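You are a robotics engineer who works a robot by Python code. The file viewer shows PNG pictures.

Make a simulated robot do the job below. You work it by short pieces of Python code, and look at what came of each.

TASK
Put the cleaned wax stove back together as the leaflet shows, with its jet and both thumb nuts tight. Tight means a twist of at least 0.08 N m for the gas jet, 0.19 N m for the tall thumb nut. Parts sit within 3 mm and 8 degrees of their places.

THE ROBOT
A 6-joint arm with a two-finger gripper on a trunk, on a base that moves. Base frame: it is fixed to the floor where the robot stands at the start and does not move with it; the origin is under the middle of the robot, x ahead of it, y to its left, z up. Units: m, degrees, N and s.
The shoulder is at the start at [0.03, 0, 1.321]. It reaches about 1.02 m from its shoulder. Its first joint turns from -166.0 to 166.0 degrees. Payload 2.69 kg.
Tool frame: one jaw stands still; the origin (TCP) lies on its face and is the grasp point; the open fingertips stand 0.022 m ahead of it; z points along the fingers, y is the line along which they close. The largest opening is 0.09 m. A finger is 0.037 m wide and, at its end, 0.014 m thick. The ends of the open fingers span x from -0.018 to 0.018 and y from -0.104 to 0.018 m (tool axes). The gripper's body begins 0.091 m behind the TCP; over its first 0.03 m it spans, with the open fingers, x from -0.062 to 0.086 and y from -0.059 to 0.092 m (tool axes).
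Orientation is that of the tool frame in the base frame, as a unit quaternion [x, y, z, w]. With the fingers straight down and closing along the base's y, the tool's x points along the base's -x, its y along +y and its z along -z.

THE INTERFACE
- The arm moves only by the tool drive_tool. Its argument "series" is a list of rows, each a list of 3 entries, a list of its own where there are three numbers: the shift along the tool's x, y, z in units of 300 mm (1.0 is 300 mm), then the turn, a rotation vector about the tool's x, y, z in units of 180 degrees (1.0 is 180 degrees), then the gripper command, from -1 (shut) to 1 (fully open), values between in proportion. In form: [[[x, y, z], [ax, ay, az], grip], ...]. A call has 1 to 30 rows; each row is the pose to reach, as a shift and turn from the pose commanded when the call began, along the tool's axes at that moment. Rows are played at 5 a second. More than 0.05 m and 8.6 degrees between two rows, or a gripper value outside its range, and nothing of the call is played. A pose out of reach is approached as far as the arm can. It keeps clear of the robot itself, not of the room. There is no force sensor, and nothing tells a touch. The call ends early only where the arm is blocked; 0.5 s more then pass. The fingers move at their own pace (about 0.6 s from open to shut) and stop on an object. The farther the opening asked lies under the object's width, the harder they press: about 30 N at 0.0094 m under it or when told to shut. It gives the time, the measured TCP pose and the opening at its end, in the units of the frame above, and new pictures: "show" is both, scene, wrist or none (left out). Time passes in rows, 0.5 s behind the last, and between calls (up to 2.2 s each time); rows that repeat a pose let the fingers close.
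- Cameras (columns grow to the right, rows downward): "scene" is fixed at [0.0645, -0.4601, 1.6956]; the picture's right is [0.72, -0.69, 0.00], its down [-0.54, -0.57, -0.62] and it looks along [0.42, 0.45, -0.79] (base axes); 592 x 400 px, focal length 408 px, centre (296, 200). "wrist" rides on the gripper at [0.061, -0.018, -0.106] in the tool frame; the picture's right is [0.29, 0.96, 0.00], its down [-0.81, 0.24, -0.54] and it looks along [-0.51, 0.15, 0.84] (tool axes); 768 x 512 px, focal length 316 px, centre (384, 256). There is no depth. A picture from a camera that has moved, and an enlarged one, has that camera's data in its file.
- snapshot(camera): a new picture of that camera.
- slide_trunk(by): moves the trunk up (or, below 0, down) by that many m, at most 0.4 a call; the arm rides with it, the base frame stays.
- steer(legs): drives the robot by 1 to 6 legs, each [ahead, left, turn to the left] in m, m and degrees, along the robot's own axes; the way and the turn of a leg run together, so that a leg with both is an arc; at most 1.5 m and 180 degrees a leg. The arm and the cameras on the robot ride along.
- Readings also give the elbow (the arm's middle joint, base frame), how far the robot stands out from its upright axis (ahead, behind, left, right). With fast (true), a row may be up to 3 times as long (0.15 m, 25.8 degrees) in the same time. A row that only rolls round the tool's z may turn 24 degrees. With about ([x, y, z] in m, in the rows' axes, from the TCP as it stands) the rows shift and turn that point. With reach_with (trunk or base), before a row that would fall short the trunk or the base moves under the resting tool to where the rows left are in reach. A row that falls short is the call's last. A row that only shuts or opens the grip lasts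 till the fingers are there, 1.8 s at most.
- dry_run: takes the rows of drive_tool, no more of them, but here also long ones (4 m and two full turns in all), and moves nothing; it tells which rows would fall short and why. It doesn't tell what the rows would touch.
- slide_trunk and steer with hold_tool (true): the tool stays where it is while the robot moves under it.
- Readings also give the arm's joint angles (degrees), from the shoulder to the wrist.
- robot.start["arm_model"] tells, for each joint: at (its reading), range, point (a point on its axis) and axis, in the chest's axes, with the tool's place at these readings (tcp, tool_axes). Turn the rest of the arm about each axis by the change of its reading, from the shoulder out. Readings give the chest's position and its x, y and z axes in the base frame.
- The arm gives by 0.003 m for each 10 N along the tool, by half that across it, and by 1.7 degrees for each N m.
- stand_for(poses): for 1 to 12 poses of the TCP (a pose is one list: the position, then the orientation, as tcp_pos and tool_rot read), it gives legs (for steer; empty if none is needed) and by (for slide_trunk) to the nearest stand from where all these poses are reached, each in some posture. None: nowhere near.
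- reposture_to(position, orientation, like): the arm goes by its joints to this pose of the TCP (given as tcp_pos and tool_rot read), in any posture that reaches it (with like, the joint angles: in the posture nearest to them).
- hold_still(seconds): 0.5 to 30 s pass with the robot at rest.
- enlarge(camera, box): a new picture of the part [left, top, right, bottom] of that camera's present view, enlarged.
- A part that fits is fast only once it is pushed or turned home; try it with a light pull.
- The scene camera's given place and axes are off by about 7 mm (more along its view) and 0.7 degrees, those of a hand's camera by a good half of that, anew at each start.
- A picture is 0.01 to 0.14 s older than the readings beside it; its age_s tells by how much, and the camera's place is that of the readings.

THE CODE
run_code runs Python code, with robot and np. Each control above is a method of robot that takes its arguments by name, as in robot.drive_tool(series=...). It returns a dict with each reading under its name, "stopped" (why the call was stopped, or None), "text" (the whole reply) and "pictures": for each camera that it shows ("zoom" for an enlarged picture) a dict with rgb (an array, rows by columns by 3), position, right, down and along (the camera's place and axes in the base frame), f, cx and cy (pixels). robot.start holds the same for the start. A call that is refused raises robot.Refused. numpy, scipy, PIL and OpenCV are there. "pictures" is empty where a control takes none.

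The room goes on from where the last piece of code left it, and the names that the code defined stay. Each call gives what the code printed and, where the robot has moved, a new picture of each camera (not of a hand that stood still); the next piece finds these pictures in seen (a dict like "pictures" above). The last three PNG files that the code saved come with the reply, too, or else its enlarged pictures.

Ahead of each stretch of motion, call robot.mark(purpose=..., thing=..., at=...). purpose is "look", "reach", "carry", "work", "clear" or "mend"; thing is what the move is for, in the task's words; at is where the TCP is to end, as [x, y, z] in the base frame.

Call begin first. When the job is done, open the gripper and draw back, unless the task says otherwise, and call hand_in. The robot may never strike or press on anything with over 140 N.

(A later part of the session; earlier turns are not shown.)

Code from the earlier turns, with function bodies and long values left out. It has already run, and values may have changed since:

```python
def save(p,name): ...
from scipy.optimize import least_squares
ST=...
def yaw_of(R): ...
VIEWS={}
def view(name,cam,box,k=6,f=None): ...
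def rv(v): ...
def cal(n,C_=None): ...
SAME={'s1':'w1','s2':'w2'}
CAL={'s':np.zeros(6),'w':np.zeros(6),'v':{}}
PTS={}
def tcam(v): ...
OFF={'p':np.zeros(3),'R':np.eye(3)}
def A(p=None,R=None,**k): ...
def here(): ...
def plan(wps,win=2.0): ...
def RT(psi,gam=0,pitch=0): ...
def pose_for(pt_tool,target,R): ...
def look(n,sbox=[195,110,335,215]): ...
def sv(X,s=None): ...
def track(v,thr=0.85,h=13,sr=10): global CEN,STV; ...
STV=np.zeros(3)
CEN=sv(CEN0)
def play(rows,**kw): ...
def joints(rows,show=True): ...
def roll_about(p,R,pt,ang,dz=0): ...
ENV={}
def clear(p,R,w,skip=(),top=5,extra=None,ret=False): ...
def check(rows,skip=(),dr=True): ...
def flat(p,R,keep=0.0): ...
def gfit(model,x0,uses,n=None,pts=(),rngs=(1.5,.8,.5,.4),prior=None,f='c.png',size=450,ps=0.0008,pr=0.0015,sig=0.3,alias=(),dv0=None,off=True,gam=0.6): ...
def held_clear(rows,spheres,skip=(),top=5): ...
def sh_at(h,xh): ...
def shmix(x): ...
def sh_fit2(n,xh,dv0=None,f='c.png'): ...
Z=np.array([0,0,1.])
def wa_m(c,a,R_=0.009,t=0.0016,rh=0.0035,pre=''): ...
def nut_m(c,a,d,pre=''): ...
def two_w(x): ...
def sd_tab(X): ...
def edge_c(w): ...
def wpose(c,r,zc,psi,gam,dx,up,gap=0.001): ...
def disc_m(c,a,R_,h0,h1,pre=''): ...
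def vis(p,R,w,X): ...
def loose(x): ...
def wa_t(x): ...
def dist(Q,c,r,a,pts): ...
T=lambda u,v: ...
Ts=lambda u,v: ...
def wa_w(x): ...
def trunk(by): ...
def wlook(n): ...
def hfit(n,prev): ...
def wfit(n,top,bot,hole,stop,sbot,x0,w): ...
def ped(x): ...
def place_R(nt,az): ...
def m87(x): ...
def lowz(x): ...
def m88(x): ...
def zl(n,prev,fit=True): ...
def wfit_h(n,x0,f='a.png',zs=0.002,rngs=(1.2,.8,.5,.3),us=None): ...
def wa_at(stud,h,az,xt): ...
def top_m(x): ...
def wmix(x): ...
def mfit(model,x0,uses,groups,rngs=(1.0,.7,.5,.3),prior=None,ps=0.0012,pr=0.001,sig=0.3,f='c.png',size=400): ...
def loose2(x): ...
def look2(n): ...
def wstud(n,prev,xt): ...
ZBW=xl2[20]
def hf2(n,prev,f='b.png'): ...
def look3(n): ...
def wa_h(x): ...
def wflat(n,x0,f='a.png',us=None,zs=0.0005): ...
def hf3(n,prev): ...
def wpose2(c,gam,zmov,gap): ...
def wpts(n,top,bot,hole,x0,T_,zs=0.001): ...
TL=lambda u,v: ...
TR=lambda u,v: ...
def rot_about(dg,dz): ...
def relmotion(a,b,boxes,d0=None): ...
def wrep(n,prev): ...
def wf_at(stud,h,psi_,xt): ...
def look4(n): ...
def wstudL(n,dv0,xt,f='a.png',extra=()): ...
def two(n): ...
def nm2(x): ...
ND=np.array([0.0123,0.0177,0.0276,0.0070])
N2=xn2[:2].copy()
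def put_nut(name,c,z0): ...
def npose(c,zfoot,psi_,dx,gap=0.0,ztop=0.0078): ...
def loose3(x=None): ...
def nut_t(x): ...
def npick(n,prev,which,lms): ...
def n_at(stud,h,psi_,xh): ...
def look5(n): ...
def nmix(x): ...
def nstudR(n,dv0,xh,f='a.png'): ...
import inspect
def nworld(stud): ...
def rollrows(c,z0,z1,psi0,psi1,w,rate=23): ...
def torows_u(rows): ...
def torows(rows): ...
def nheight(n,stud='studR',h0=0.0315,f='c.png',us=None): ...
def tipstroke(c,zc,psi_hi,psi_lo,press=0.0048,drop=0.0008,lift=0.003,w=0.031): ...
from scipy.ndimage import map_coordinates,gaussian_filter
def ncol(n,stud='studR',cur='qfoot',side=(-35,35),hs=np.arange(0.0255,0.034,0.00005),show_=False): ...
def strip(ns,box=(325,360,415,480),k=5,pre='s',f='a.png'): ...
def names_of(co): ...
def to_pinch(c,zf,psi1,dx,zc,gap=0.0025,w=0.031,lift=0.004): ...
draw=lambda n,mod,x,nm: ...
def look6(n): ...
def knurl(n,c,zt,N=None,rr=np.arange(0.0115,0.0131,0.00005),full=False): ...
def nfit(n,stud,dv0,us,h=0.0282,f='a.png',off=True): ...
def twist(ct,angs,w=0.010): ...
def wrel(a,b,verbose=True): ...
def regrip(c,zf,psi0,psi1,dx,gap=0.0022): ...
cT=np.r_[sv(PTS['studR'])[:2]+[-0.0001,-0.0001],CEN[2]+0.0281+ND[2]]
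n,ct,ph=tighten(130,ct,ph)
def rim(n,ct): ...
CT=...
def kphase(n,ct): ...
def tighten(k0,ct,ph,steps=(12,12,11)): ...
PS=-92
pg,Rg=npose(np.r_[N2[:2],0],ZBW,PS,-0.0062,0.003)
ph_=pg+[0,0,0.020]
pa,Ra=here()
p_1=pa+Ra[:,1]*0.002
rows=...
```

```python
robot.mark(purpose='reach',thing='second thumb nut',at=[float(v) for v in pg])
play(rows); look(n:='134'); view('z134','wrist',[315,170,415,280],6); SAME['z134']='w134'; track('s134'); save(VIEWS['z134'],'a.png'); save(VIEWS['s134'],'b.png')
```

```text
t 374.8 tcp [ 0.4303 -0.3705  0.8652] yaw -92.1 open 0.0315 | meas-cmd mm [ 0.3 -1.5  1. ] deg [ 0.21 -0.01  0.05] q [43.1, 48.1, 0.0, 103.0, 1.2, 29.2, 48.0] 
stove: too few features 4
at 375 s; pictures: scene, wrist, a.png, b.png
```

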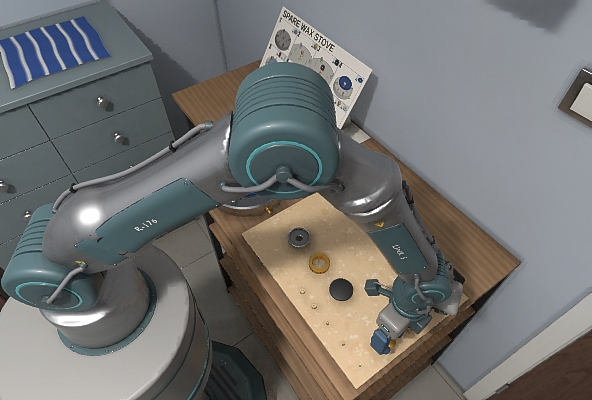

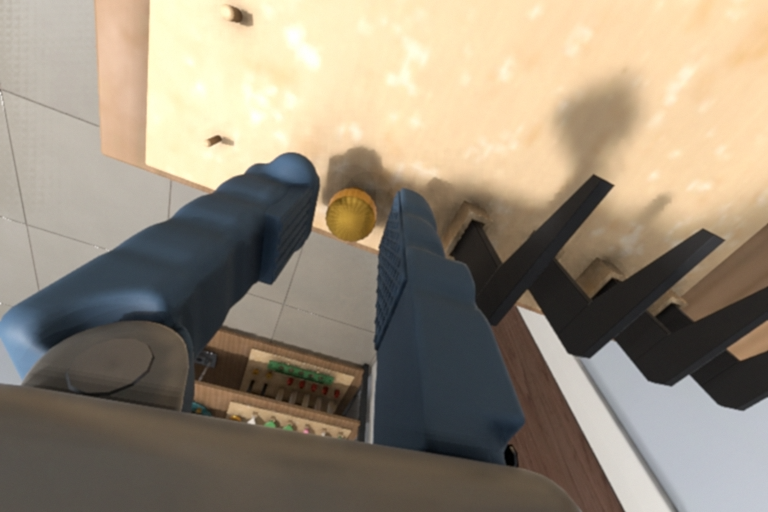

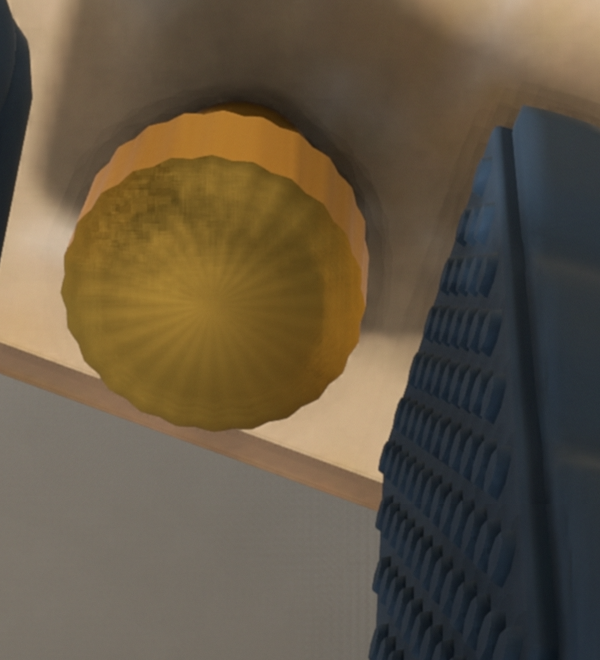

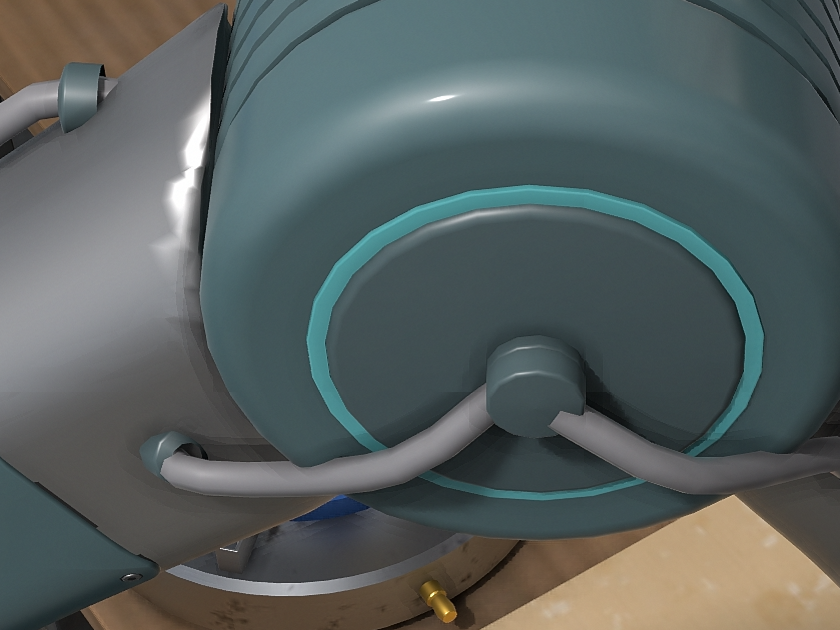

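```python
def npick2(n,dv0,which,ps=0.0012):
    mod=lambda x:nut_m(np.r_[x[:2],ZBW],Z,ND,'q')
    z='z'+n; us=[(z,'qht',(0,180)),(z,'qht',(180,360)),(z,'qhb',(-50,50))]
    x=gfit(mod,which,us,n,dv0=dv0,alias=[z],rngs=(3,2,1.2,.8,.5,.4),f='b.png',size=600,ps=ps,pr=0.001,prior=lambda x:(x-which)/0.0005)
    p,R=cal('w'+n)['tool']; a=R.T@Z; xh=np.r_[R.T@(np.r_[x,ZBW]-p),a[1],-a[0]]; print('foot in tool',(xh[:3]*1e3).round(2),xh[3:].round(4)); return x,xh
N2f,xh=npick2('134',np.zeros(6),np.array(N2[:2]))
```

```text
fit [ 0.4154 -0.3756] res 0.062 dv [ 1.23  1.46 -0.06] [-0. -0. -0.]
OFF [1.95 0.25 0.91] [ 0.29 -0.07  0.04]
foot in tool [ -8.17 -16.24  55.44] [ 0.0007 -0.0128]
at 375 s; pictures: b.png
```

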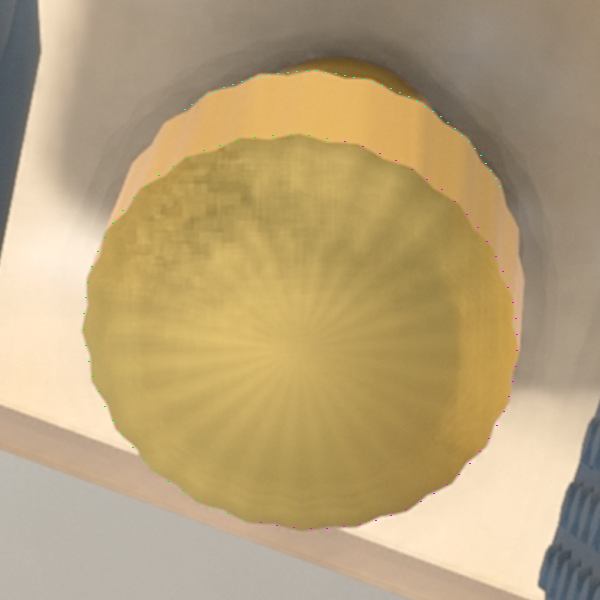

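```python
pg,Rg=npose(np.r_[N2f,0],ZBW,PS,-0.0062,0.0018)
play(plan([A(pg+[0,0,0.012],Rg,v=0.012),A(pg,Rg,v=0.012)],win=1.0)); look(n:='135'); view('z135','wrist',[315,170,415,280],6); SAME['z135']='w135'
N2f,xh=npick2('135',CAL['v']['w134'],N2f)
```

```text
t 375.8 tcp [ 0.4285 -0.3711  0.8448] yaw -92.1 open 0.0315 | meas-cmd mm [ 0.7 -0.9  0.8] deg [ 0.46 -0.07 -0.07] q [43.1, 50.3, 0.0, 102.9, 0.1, 26.6, 48.9] 
fit [ 0.4153 -0.3759] res 0.059 dv [0.84 1.45 0.88] [-0. -0. -0.]
OFF [1.62 0.25 1.28] [ 0.4  -0.09 -0.07]
foot in tool [ -6.55 -13.91  35.75] [ 0.0003 -0.0019]
at 376 s; pictures: scene, wrist, b.png
```

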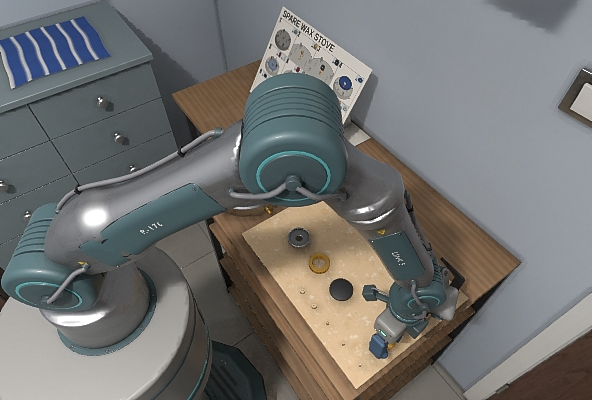

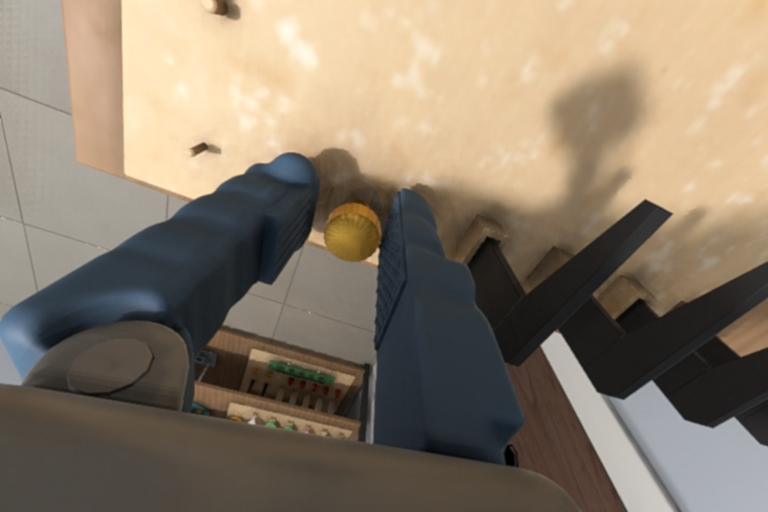

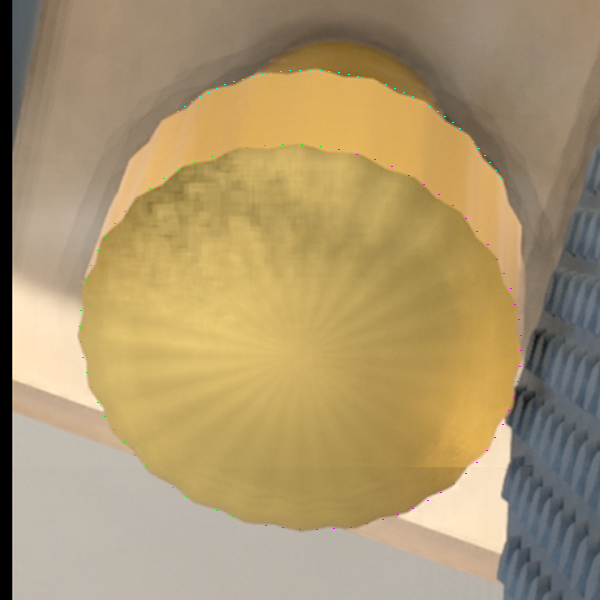

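```python
p_=ST['p']-ST['R'][:,1]*0.0017
play([(p_,ST['R'],w_) for w_ in (0.032,0.0265,0.0225,0.0185,0.0185)]); look(n:='136'); view('z136','wrist',[315,170,415,280],6); SAME['z136']='w136'
def nhand(n,xh,f='a.png'):
    z='t:z'+n; us=[(z,'ht',(110,250)),(z,'ht',(-60,60)),(z,'hb',(-50,50)),(z,'foot',(-30,30))]
    x=gfit(nut_t,xh,us,None,rngs=(2,1.2,.8,.5,.4),f=f,size=600,prior=lambda x:np.r_[(x[2]-xh[2])/0.0005,(x[3:]-xh[3:])/0.02]); return x
xh2=nhand('136',xh+[0,0.0016,0,0,0])
```

```text
t 377.2 tcp [ 0.4261 -0.3726  0.8438] yaw -92.1 open 0.0236 | meas-cmd mm [-0.  -2.5 -0.3] deg [ 0.05 -0.15 -0.07] q [43.1, 50.2, 0.0, 103.3, -0.4, 26.2, 49.4] 
fit [-0.0068 -0.0127  0.0353  0.0229 -0.0015] res 0.059
at 377 s; pictures: scene, wrist, a.png
```

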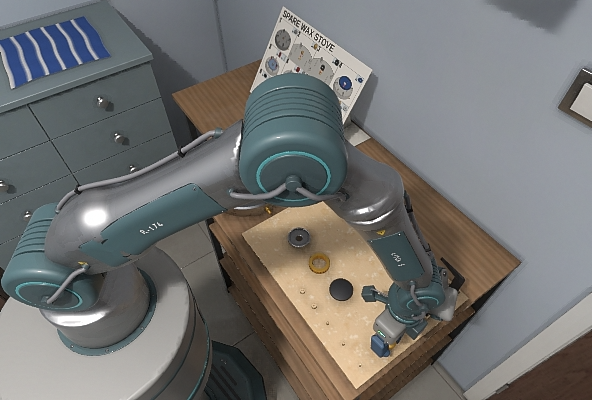

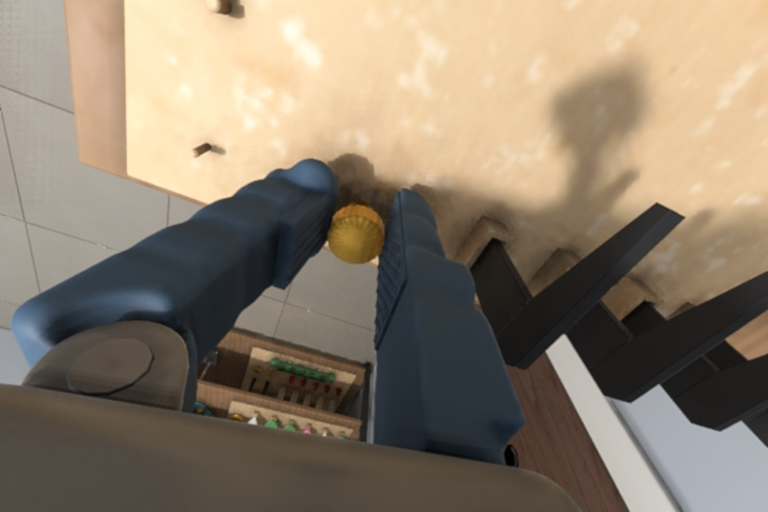

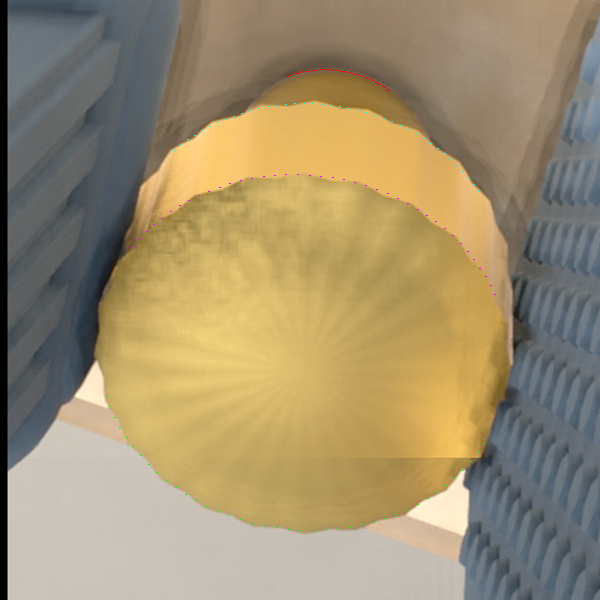

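```python
xh=xh2.copy(); ENV.pop('nut2',None)
pa,Ra=here(); OFFpick=OFF['p'].copy()
w1=A(pa+[0,0,0.022],Ra,v=0.012)
OFF['p']=np.array([0.0008,-0.0007,0.0009]); OFF['R']=rv(np.radians([0.0,-0.05,0.05]))
ph_,Rh=n_at('studL',0.0435,-94,xh); Rh=flat(ph_,Rh); ph_=pose_for(xh[:3],np.r_[sv(PTS['studL'])[:2],CEN[2]+0.0435],Rh)
rows=plan([w1,A([0.435,-0.30,0.905],Rh),A([0.47,0.03,0.953],Rh),A(np.r_[ph_[:2],0.953],Rh),A(ph_,Rh,v=0.014)],win=1.5)
check(rows,skip=('studL',)); print(ph_, Rh@nut_t(xh)['ht'][2])
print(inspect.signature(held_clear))
F=np.array([r_[0]+OFF['p']+OFF['R']@r_[1]@xh[:3] for r_ in rows]); print(((F-CEN)*1e3).round(0))
```

```text
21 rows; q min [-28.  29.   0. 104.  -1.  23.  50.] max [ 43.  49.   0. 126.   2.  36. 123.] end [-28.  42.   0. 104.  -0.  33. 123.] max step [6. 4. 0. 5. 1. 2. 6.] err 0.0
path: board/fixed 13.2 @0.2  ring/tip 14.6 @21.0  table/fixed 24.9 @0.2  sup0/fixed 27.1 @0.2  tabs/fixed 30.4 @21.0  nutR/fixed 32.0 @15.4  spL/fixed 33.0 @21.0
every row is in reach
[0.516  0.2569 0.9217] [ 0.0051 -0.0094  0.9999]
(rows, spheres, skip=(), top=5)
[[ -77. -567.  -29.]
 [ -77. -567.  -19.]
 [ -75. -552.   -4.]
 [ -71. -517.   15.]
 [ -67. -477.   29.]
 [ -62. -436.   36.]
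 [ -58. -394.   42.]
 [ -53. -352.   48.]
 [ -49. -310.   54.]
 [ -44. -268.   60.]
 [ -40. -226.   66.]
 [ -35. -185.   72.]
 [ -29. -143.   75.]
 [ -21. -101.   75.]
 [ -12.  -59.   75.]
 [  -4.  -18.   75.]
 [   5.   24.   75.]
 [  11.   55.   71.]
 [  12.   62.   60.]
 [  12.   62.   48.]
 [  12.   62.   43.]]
at 377 s; pictures: scene, wrist
```

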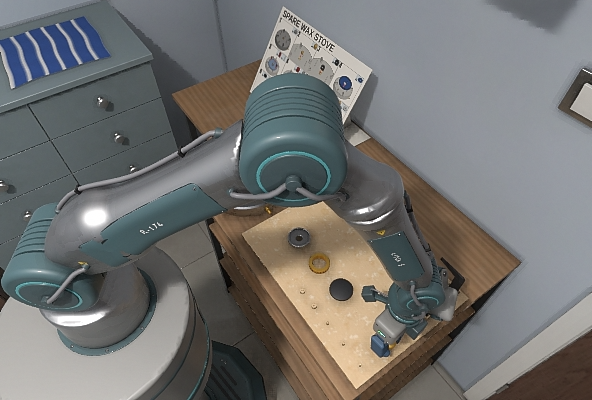

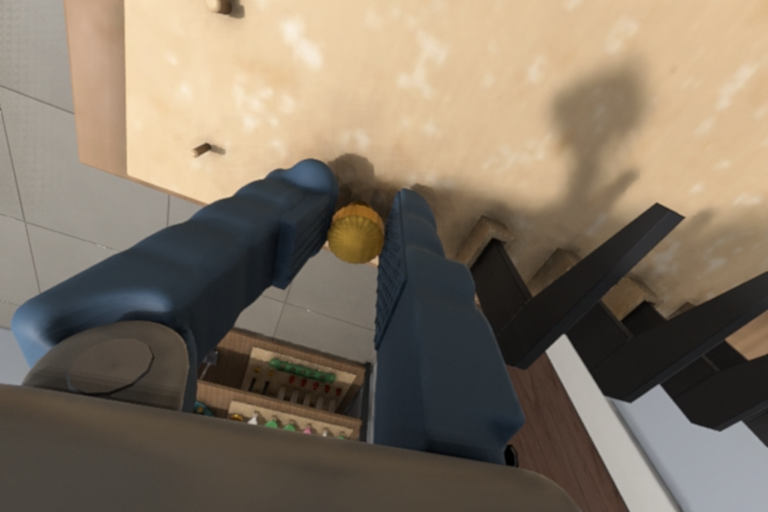

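```python
w1['p']=w1['p']+[0,0,0.008]; w1['v']=0.013
rows=plan([w1,A([0.435,-0.30,0.91],Rh),A([0.47,0.03,0.953],Rh),A(np.r_[ph_[:2],0.953],Rh),A(ph_,Rh,v=0.014)],win=1.5)
robot.mark(purpose='carry',thing='second thumb nut',at=[float(v) for v in ph_-[0,0,0.0117]])
play(rows); look5('137'); track('s137'); save(VIEWS['z137'],'a.png'); view('t137','scene',[215,130,275,175],6,'b.png'); save(VIEWS['w137'],'c.png')
```

```text
t 382.5 tcp [0.5141 0.2547 0.9214] yaw -93.8 open 0.0236 | meas-cmd mm [-1.1 -2.9  0.6] deg [-0.16  0.06  0.23] q [-27.8, 41.6, 0.0, 104.5, -0.1, 32.7, 121.8] 
stove shift mm [ -9.92 -21.96] turn deg -3.87 21 feat, res 0.19
at 382 s; pictures: scene, wrist, a.png, b.png
```

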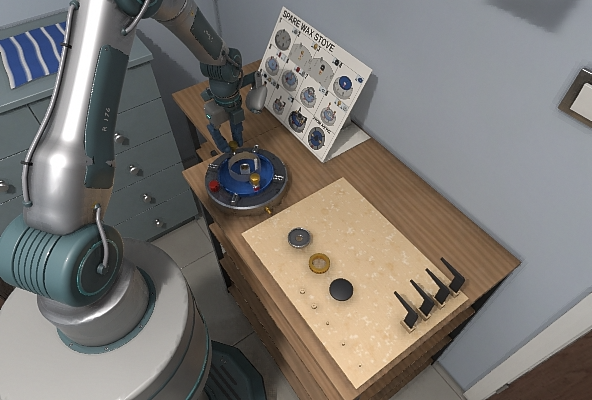

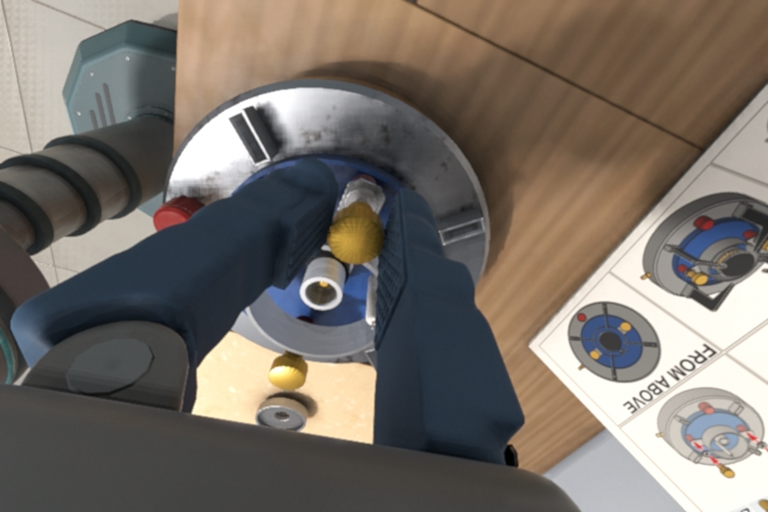

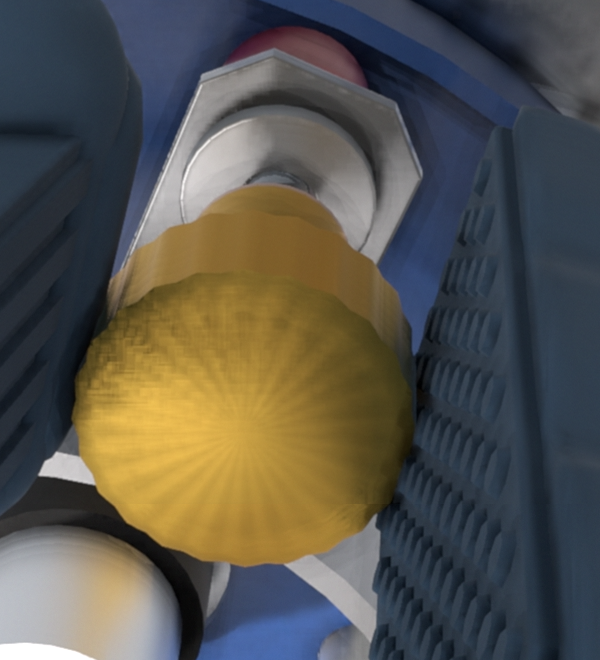

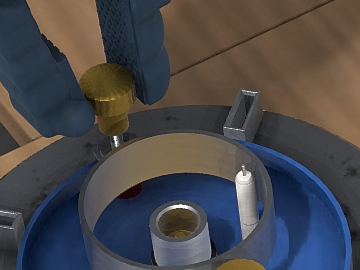

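```python
track('s133'); track('s137')
def nstudL(n,dv0,xh,f='a.png',scene=True):
    w='w'+n; z='t:z'+n; s='t:s'+n
    us=[(w,'tbtop',(80,280)),(w,'r1',(-55,85)),(w,'shtop',(140,200)),('z'+n,'studLw',(-75,75)),(z,'hht',(110,250)),(z,'hht',(-50,50)),(z,'hhb',(-50,50)),(z,'hfoot',(-30,30))]
    if scene: us+=[(s,'hht',(90,270)),(s,'hhb',(-10,60)),(s,'hfoot',(-40,70))]
    x=gfit(nmix,xh,us,n,dv0=dv0,alias=['z'+n],rngs=(1.6,1.2,.8,.5,.4),f=f,size=480,ps=0.0015,pr=0.002,prior=lambda x:np.r_[(x[:3]-xh[:3])/0.0003,(x[3:]-xh[3:])/0.01])
    p,R=cal(w)['tool']; print('foot - stud top',((p+R@x[:3]-sv(PTS['studL']))*1000).round(2),(R@nut_t(x)['ht'][2]).round(3)); clear(p,R,0.0234,top=4); return x
xh=nhand('137',xh,'b.png'); xh3=nstudL('137',np.r_[0.001,0.0015,0,0,0,0],xh)
```

```text
stove shift mm [ -9.27 -21.68] turn deg -3.50 18 feat, res 0.22
stove shift mm [ -9.92 -21.96] turn deg -3.87 21 feat, res 0.19
fit [-0.0065 -0.0125  0.035   0.0147  0.0054] res 0.056
fit [-0.0067 -0.0124  0.035   0.0113  0.    ] res 0.057 dv [ 0.99  1.35 -0.93] [-0.11  0.01  0.04]
OFF [ 0.39 -0.77 -0.17] [-0.26  0.09  0.23]
foot - stud top [0.23 0.22 3.04] [-0.004 -0.006  1.   ]
ring/tip 13.8  studL/fixed 18.6  tabs/fixed 29.3  spL/fixed 32.0
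at 382 s; pictures: b.png, a.png
```

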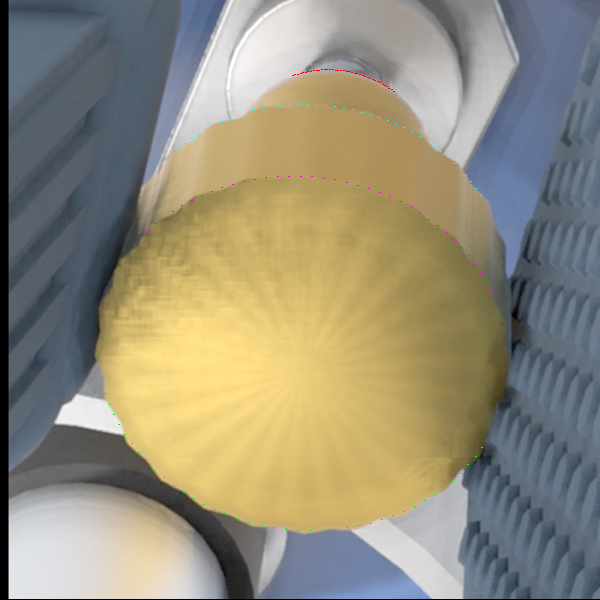

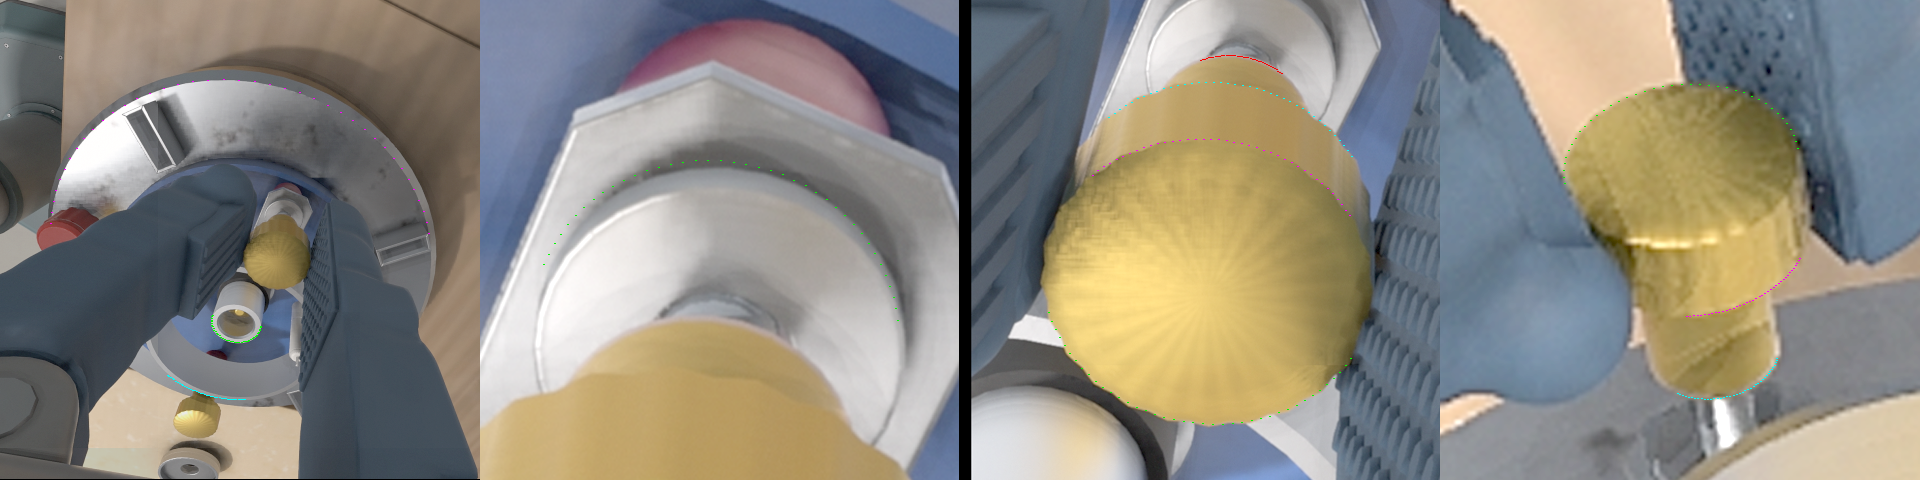

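```python
xh=xh3.copy(); p,R=cal('w137')['tool']; Rh=here()[1]
tg=lambda h:pose_for(xh[:3],np.r_[sv(PTS['studL'])[:2],CEN[2]+h],Rh)
play(plan([A(tg(0.0412),Rh,n=1),A(tg(0.0315),Rh,v=0.004)],win=0.8)); look5('138'); track('s138')
xh4=nstudL('138',CAL['v']['w137'],xh)
```

```text
t 383.7 tcp [0.5146 0.2564 0.9111] yaw -93.8 open 0.0236 | meas-cmd mm [-0.4 -1.   1.6] deg [-0.16  0.06  0.23] q [-27.8, 42.6, 0.0, 104.6, -0.1, 31.6, 121.9] 
stove shift mm [ -9.91 -21.94] turn deg -3.85 22 feat, res 0.26
fit [-0.0064 -0.0124  0.0347  0.0102  0.0013] res 0.040 dv [ 0.92  0.13 -0.01] [0.   0.04 0.1 ]
OFF [ 0.14 -0.76  0.87] [-0.13  0.11  0.26]
foot - stud top [-0.25  0.28 -6.93] [-0.005 -0.009  1.   ]
ring/tip 7.3  studL/fixed 10.7  tabs/fixed 19.1  spL/fixed 21.8
at 384 s; pictures: scene, wrist, a.png
```

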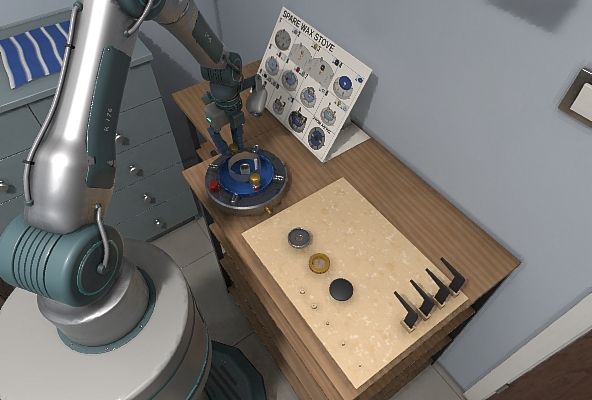

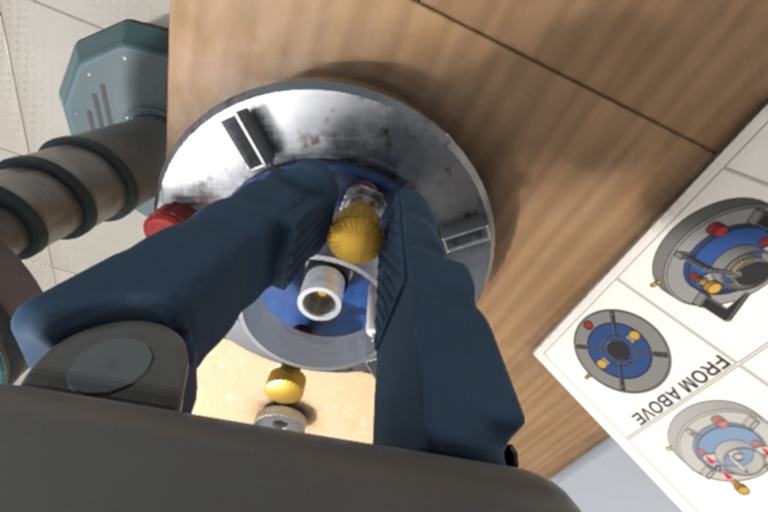

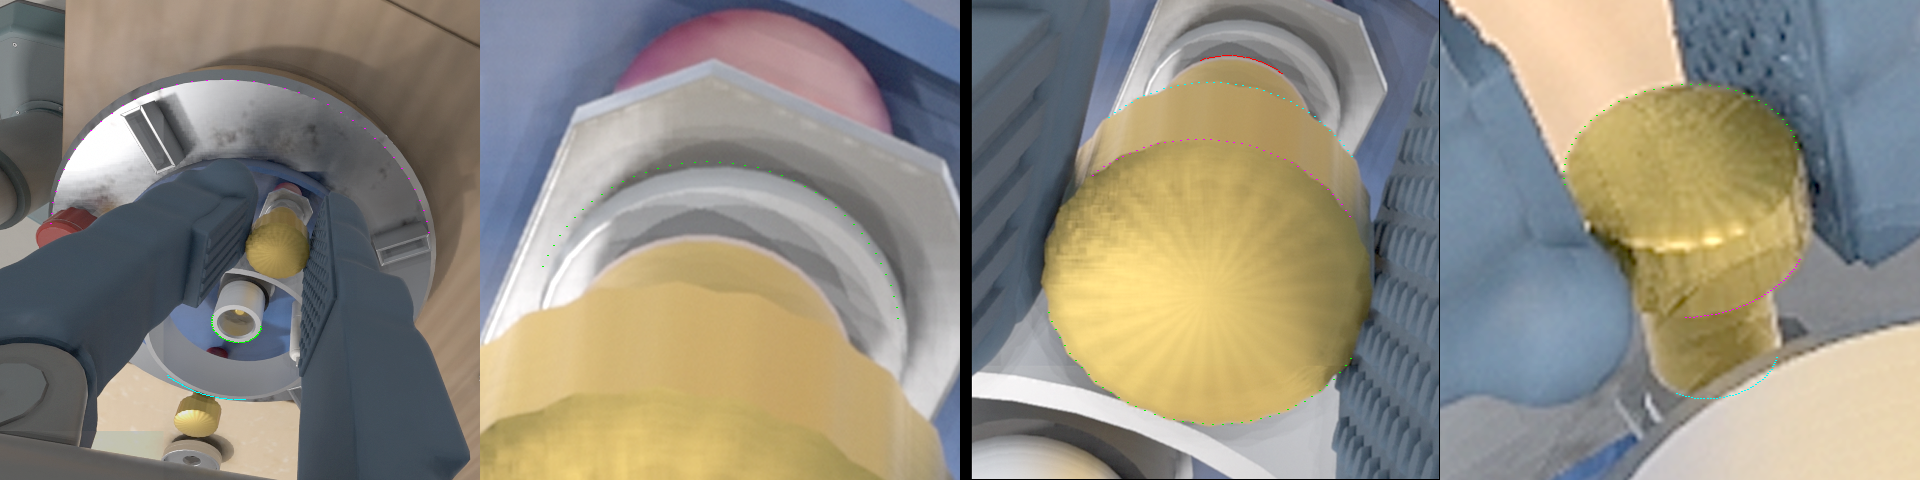

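```python
xh=xh4.copy(); cL=sv(PTS['studL']).copy(); rows=[]
for a_,dz in ((0,-0.0033),(4,-0.0035),(11.5,-0.0035),(19,-0.0035),(26,-0.003),(30,-0.001)):
    p2,R2=roll_about(ST['p'],ST['R'],xh[:3],a_,dz); rows.append((p2,R2,0.0185))
rows+=[(p2,R2,0.031)]*2
robot.mark(purpose='work',thing='second thumb nut',at=[float(cL[0]),float(cL[1]),0.928])
keep=dict(ST); ST['p'],ST['R'],ST['w']=rows[-1]; pa,Ra=here(); R3=RT(-124)
put_nut('nutL',cL,CEN[2]+0.0319); ztip=lambda h:CEN[2]+h+ND[2]+0.0260
ptop=np.r_[cL[:2],ztip(0.0319)+0.003]
rows2=plan([A(pa+Ra[:,1]*0.002+[0,0,0.002],Ra,n=0.8),A(np.r_[(pa+Ra[:,1]*0.002)[:2],ptop[2]+0.002],R3,v=0.012,n=2),A(ptop,R3,v=0.012,n=1.4)],win=0.8); ST.update(keep)
for r_ in rows[-3:]+rows2: print(((r_[0]+OFF['p']-cL)*1e3).round(1),end=' '); clear(r_[0]+OFF['p'],OFF['R']@r_[1],0.031,top=3)
play(rows+rows2); look5('139'); track('s139'); strip(('139',),(160,180,300,320),5); save(VIEWS['z139'],'b.png')
for ps in range(200,-161,-30):
    print(ps,end=' '); clear(np.r_[cL[:2],ztip(0.028)-0.001],RT(ps),0.031,skip=('nutL','studL'),top=3)
```

```text
[13.1 -1.5 27. ] nutL/fixed -1.1  ring/fixed 3.8  studL/fixed 10.1
[13.1 -1.5 27. ] nutL/fixed -1.1  ring/fixed 3.8  studL/fixed 10.1
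[13.1 -1.5 27. ] nutL/fixed -1.1  ring/fixed 3.8  studL/fixed 10.1
[14.3 -2.3 28.7] nutL/fixed 0.3  ring/fixed 3.9  studL/fixed 12.2
[14.7 -2.6 37.7] nutL/fixed 0.9  ring/fixed 6.8  studL/fixed 18.9
[14.4 -2.6 48.2] nutL/fixed 6.3  ring/fixed 16.1  studL/fixed 28.0
[ 6.3 -1.1 49.6] nutL/fixed 7.3  ring/fixed 17.0  studL/fixed 27.2
[ 0.   0.  48.8] nutL/fixed 6.4  ring/fixed 16.1  studL/fixed 26.0
t 386.9 tcp [0.5012 0.2501 0.9302] yaw -124.2 open 0.0309 | meas-cmd mm [-1.8 -1.6 -0. ] deg [ 0.03 -0.19  0.05] q [-28.0, 39.5, 0.0, 106.9, -0.2, 33.0, 152.3] 
stove shift mm [ -9.92 -21.93] turn deg -3.88 22 feat, res 0.20
200 ring/fixed 10.3  tabs/fixed 31.9  spL/fixed 34.1
170 ring/fixed 13.9  tabs/fixed 31.9  spL/fixed 34.1
140 ring/fixed 10.8  tabs/fixed 31.9  spL/fixed 34.1
110 ring/fixed 8.5  tabs/fixed 31.9  spL/fixed 34.1
80 ring/fixed 8.7  tabs/fixed 31.9  spL/fixed 34.1
50 ring/fixed 10.4  ignel/tip 26.6  ign/tip 27.4
20 ring/edge 10.2  ignel/bump 20.5  ign/bump 23.6
-10 ring/edge 16.1  ignel/tip 24.4  ign/tip 25.5
-40 ring/edge 10.2  tube/tip 25.9  tabs/fixed 31.9
-70 ring/edge 10.4  tabs/fixed 31.9  spL/fixed 34.1
-100 ring/fixed 8.8  tabs/fixed 31.9  spL/fixed 34.1
-130 ring/fixed 8.4  tabs/fixed 31.9  spL/fixed 34.1
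-160 ring/fixed 10.3  tabs/fixed 31.9  spL/fixed 34.1
at 387 s; pictures: scene, wrist, a.png, b.png
```

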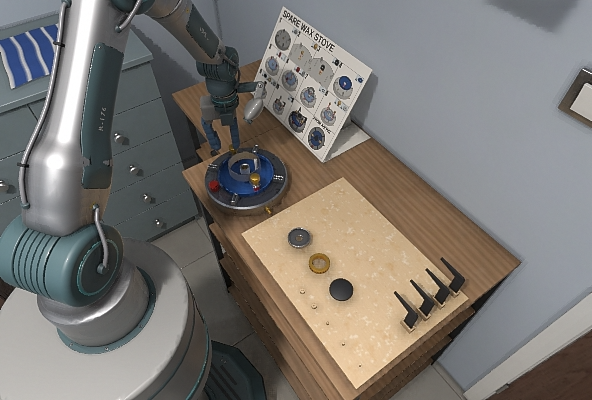

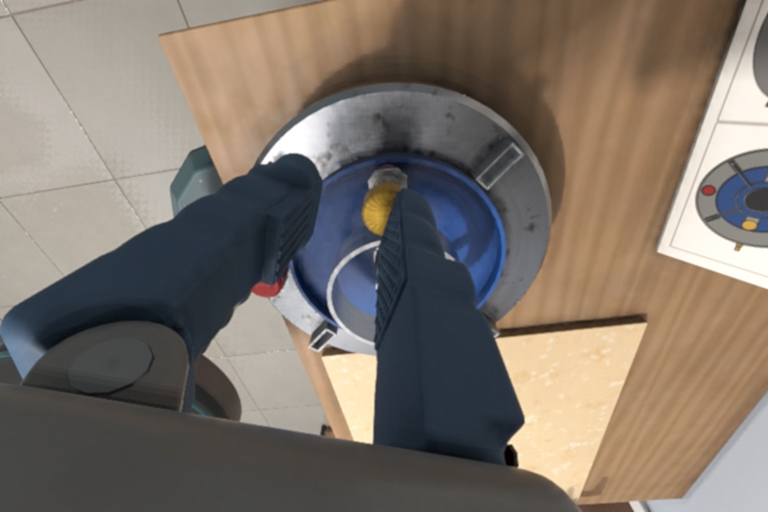

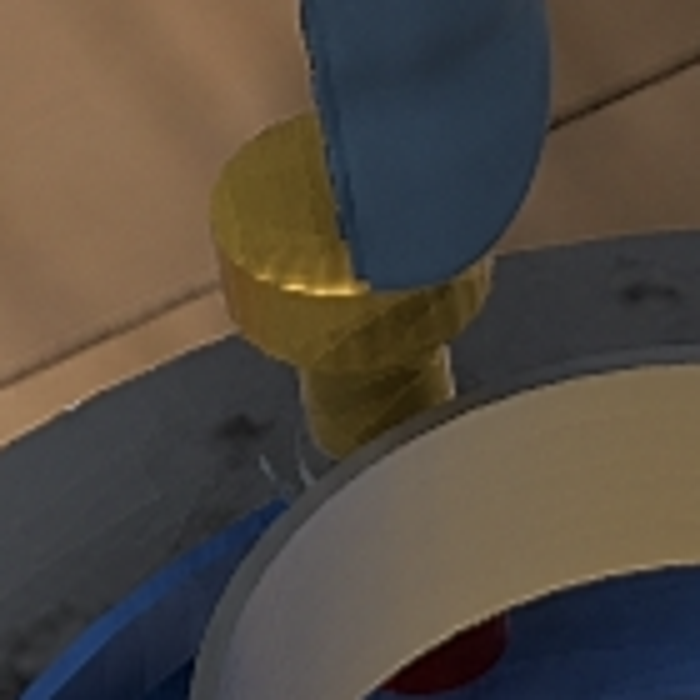

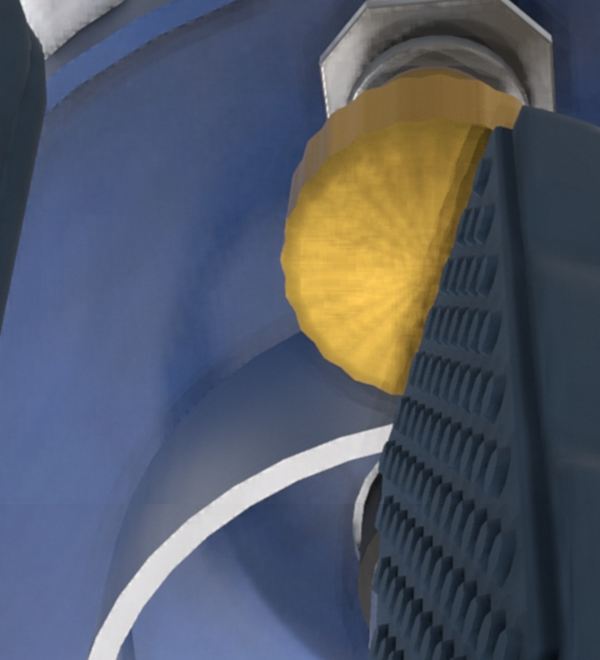

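```python
print(min([o[0] for ps in range(200,-161,-10) for o in clear(np.r_[cL[:2],ztip(0.028)-0.001],RT(ps),0.031,ret=True) if o[1]=='leaflet']))
US2=[('w','r1',(-85,55)),('w','ttop',(-70,50)),('z','qht',(10,170)),('z','qhb',(-10,50)),('s','qht',(-175,-100)),('s','qhb',(-75,-20))]
def nL(n,h0,f='c.png'):
    s='s'+n
    x=gfit(nworld('studL'),np.r_[XL,h0],[(s,'qht',(-178,-120)),(s,'qhb',(-60,-25))],None,rngs=(1.0,.7,.5,.4),f=f,size=500,prior=lambda x:(x[:2]-XL)/0.00002); print('foot +%.2f'%(x[2]*1e3)); return x[2]
c=nfit('139','studL',CAL['v']['w138'],US2,h=0.0319); XL=c[:2]-sv(PTS['studL'])[:2]; HL=nL('139',0.0319); print(XL)
```

```text
198.8
fit [-0.0001 -0.      0.0317] res 0.032 dv [ 0.88 -0.41 -0.2 ] [ 0.02 -0.05  0.05]
OFF [-0.33 -0.94 -0.14] [ 0.07 -0.3   0.14]
head top in tool [ 0.16  0.13 28.2 ] yaw -124.11
fit [-0.0001 -0.      0.0317] res 0.016
foot +31.68
[-0.0001 -0.    ]
at 387 s; pictures: a.png, c.png
```

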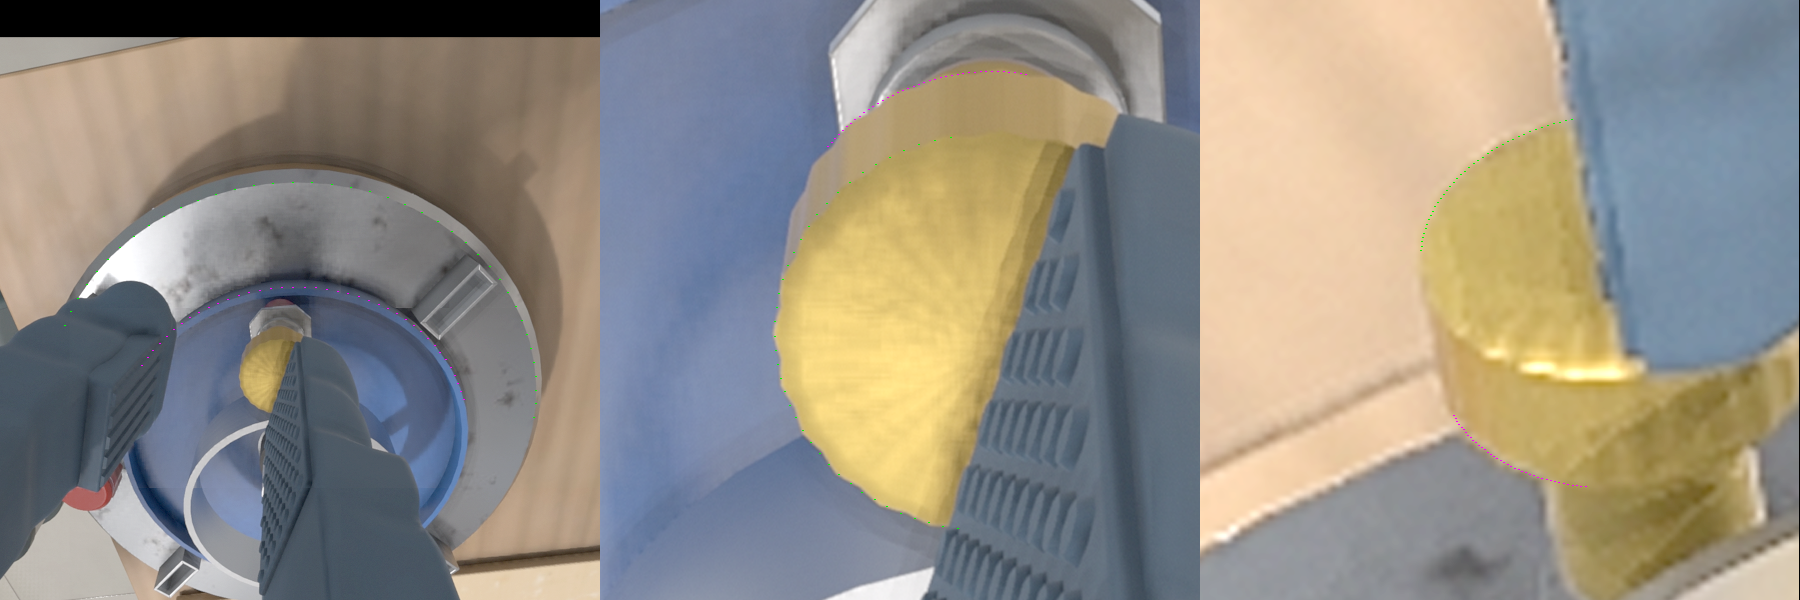

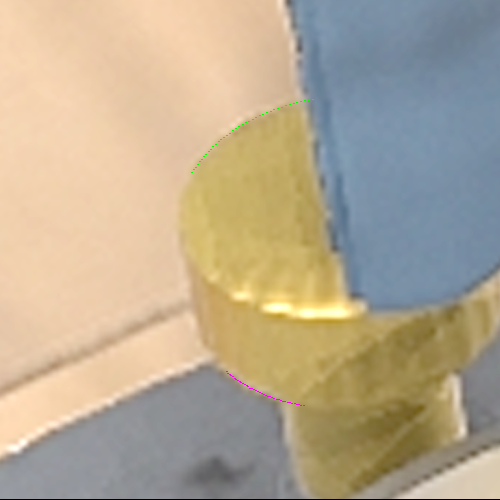

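```python
cL=np.r_[c[:2],0]; k=140; H0=HL
for i in range(4):
    back,fw=tipstroke(cL,ztip(HL),196,-140,press=0.0055)
    if i==0: joints(back+fw); print(robot.dry_run(series=torows(back))['text'])
    play(back); play(fw); n=str(k); k+=1; look5(n); track('s'+n); h=nL(n,HL-0.0009); d=HL-h; HL=h
    if d<0.0006: break
strip([str(j) for j in range(139,k)],(190,195,270,285),4.5)
```

```text
34 rows; q min [ -28.   40.    0.  106.   -0.   34. -168.] max [-28.  41.   0. 106.  -0.  35. 168.] end [-28.  41.   0. 106.  -0.  34. 168.] max step [ 0.  1.  0.  0.  0.  1. 23.] err 0.0
every row is in reach
t 390.6 tcp [0.5028 0.2498 0.9314] yaw -163.8 open 0.0309 | meas-cmd mm [-0.6 -2.1  0.4] deg [0.01 0.16 0.35] q [-27.9, 39.8, 0.0, 106.1, 0.1, 34.4, -168.4] 
t 394.5 tcp [0.5037 0.2509 0.926 ] yaw -140.2 open 0.0309 | meas-cmd mm [ 0.3 -1.   4.3] deg [ 0.07 -0.3  -0.09] q [-27.8, 40.4, 0.0, 106.1, 0.2, 33.4, 167.9] 
stove shift mm [ -9.92 -21.9 ] turn deg -3.89 21 feat, res 0.21
fit [-0.0001 -0.      0.0307] res 0.023
foot +30.70
t 398.3 tcp [0.5024 0.2515 0.9288] yaw -163.9 open 0.0309 | meas-cmd mm [-1.  -0.4 -1.2] deg [-0.31 -0.    0.24] q [-28.1, 39.9, 0.0, 106.0, -0.6, 34.3, -167.6] 
t 402.0 tcp [0.5045 0.2502 0.9251] yaw -140.1 open 0.0309 | meas-cmd mm [ 1.1 -1.7  4.4] deg [-0.26 -0.05  0.02] q [-28.0, 40.6, 0.0, 105.8, -0.4, 33.7, 168.4] 
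stove shift mm [ -9.91 -21.92] turn deg -3.89 21 feat, res 0.16
fit [-0.0001 -0.      0.0298] res 0.021
foot +29.81
t 405.8 tcp [0.501  0.2495 0.9305] yaw -163.7 open 0.0309 | meas-cmd mm [-2.4 -2.4  1.4] deg [-0.31 -0.    0.47] q [-27.9, 39.8, 0.0, 106.2, -0.2, 34.2, -168.1] 
t 409.6 tcp [0.5033 0.2504 0.924 ] yaw -140.0 open 0.0309 | meas-cmd mm [-0.1 -1.5  4.2] deg [-0.11 -0.12  0.13] q [-27.9, 40.6, 0.0, 106.0, -0.1, 33.4, 168.0] 
stove shift mm [ -9.9  -21.92] turn deg -3.89 21 feat, res 0.17
fit [-0.0001 -0.      0.0289] res 0.031
foot +28.94
t 413.3 tcp [0.5019 0.2501 0.9291] yaw -163.8 open 0.0309 | meas-cmd mm [-1.5 -1.8  0.8] deg [0.03 0.04 0.35] q [-27.8, 40.0, 0.0, 106.3, 0.1, 33.7, -168.5] 
t 417.1 tcp [0.504  0.25   0.9233] yaw -139.9 open 0.0309 | meas-cmd mm [ 0.6 -1.9  4.3] deg [-0.14 -0.37  0.28] q [-28.1, 40.7, 0.0, 106.0, -0.6, 33.2, 168.5] 
stove shift mm [ -9.88 -21.92] turn deg -3.90 21 feat, res 0.17
fit [-0.0001 -0.      0.028 ] res 0.025
foot +28.00
at 417 s; pictures: scene, wrist, c.png, a.png
```

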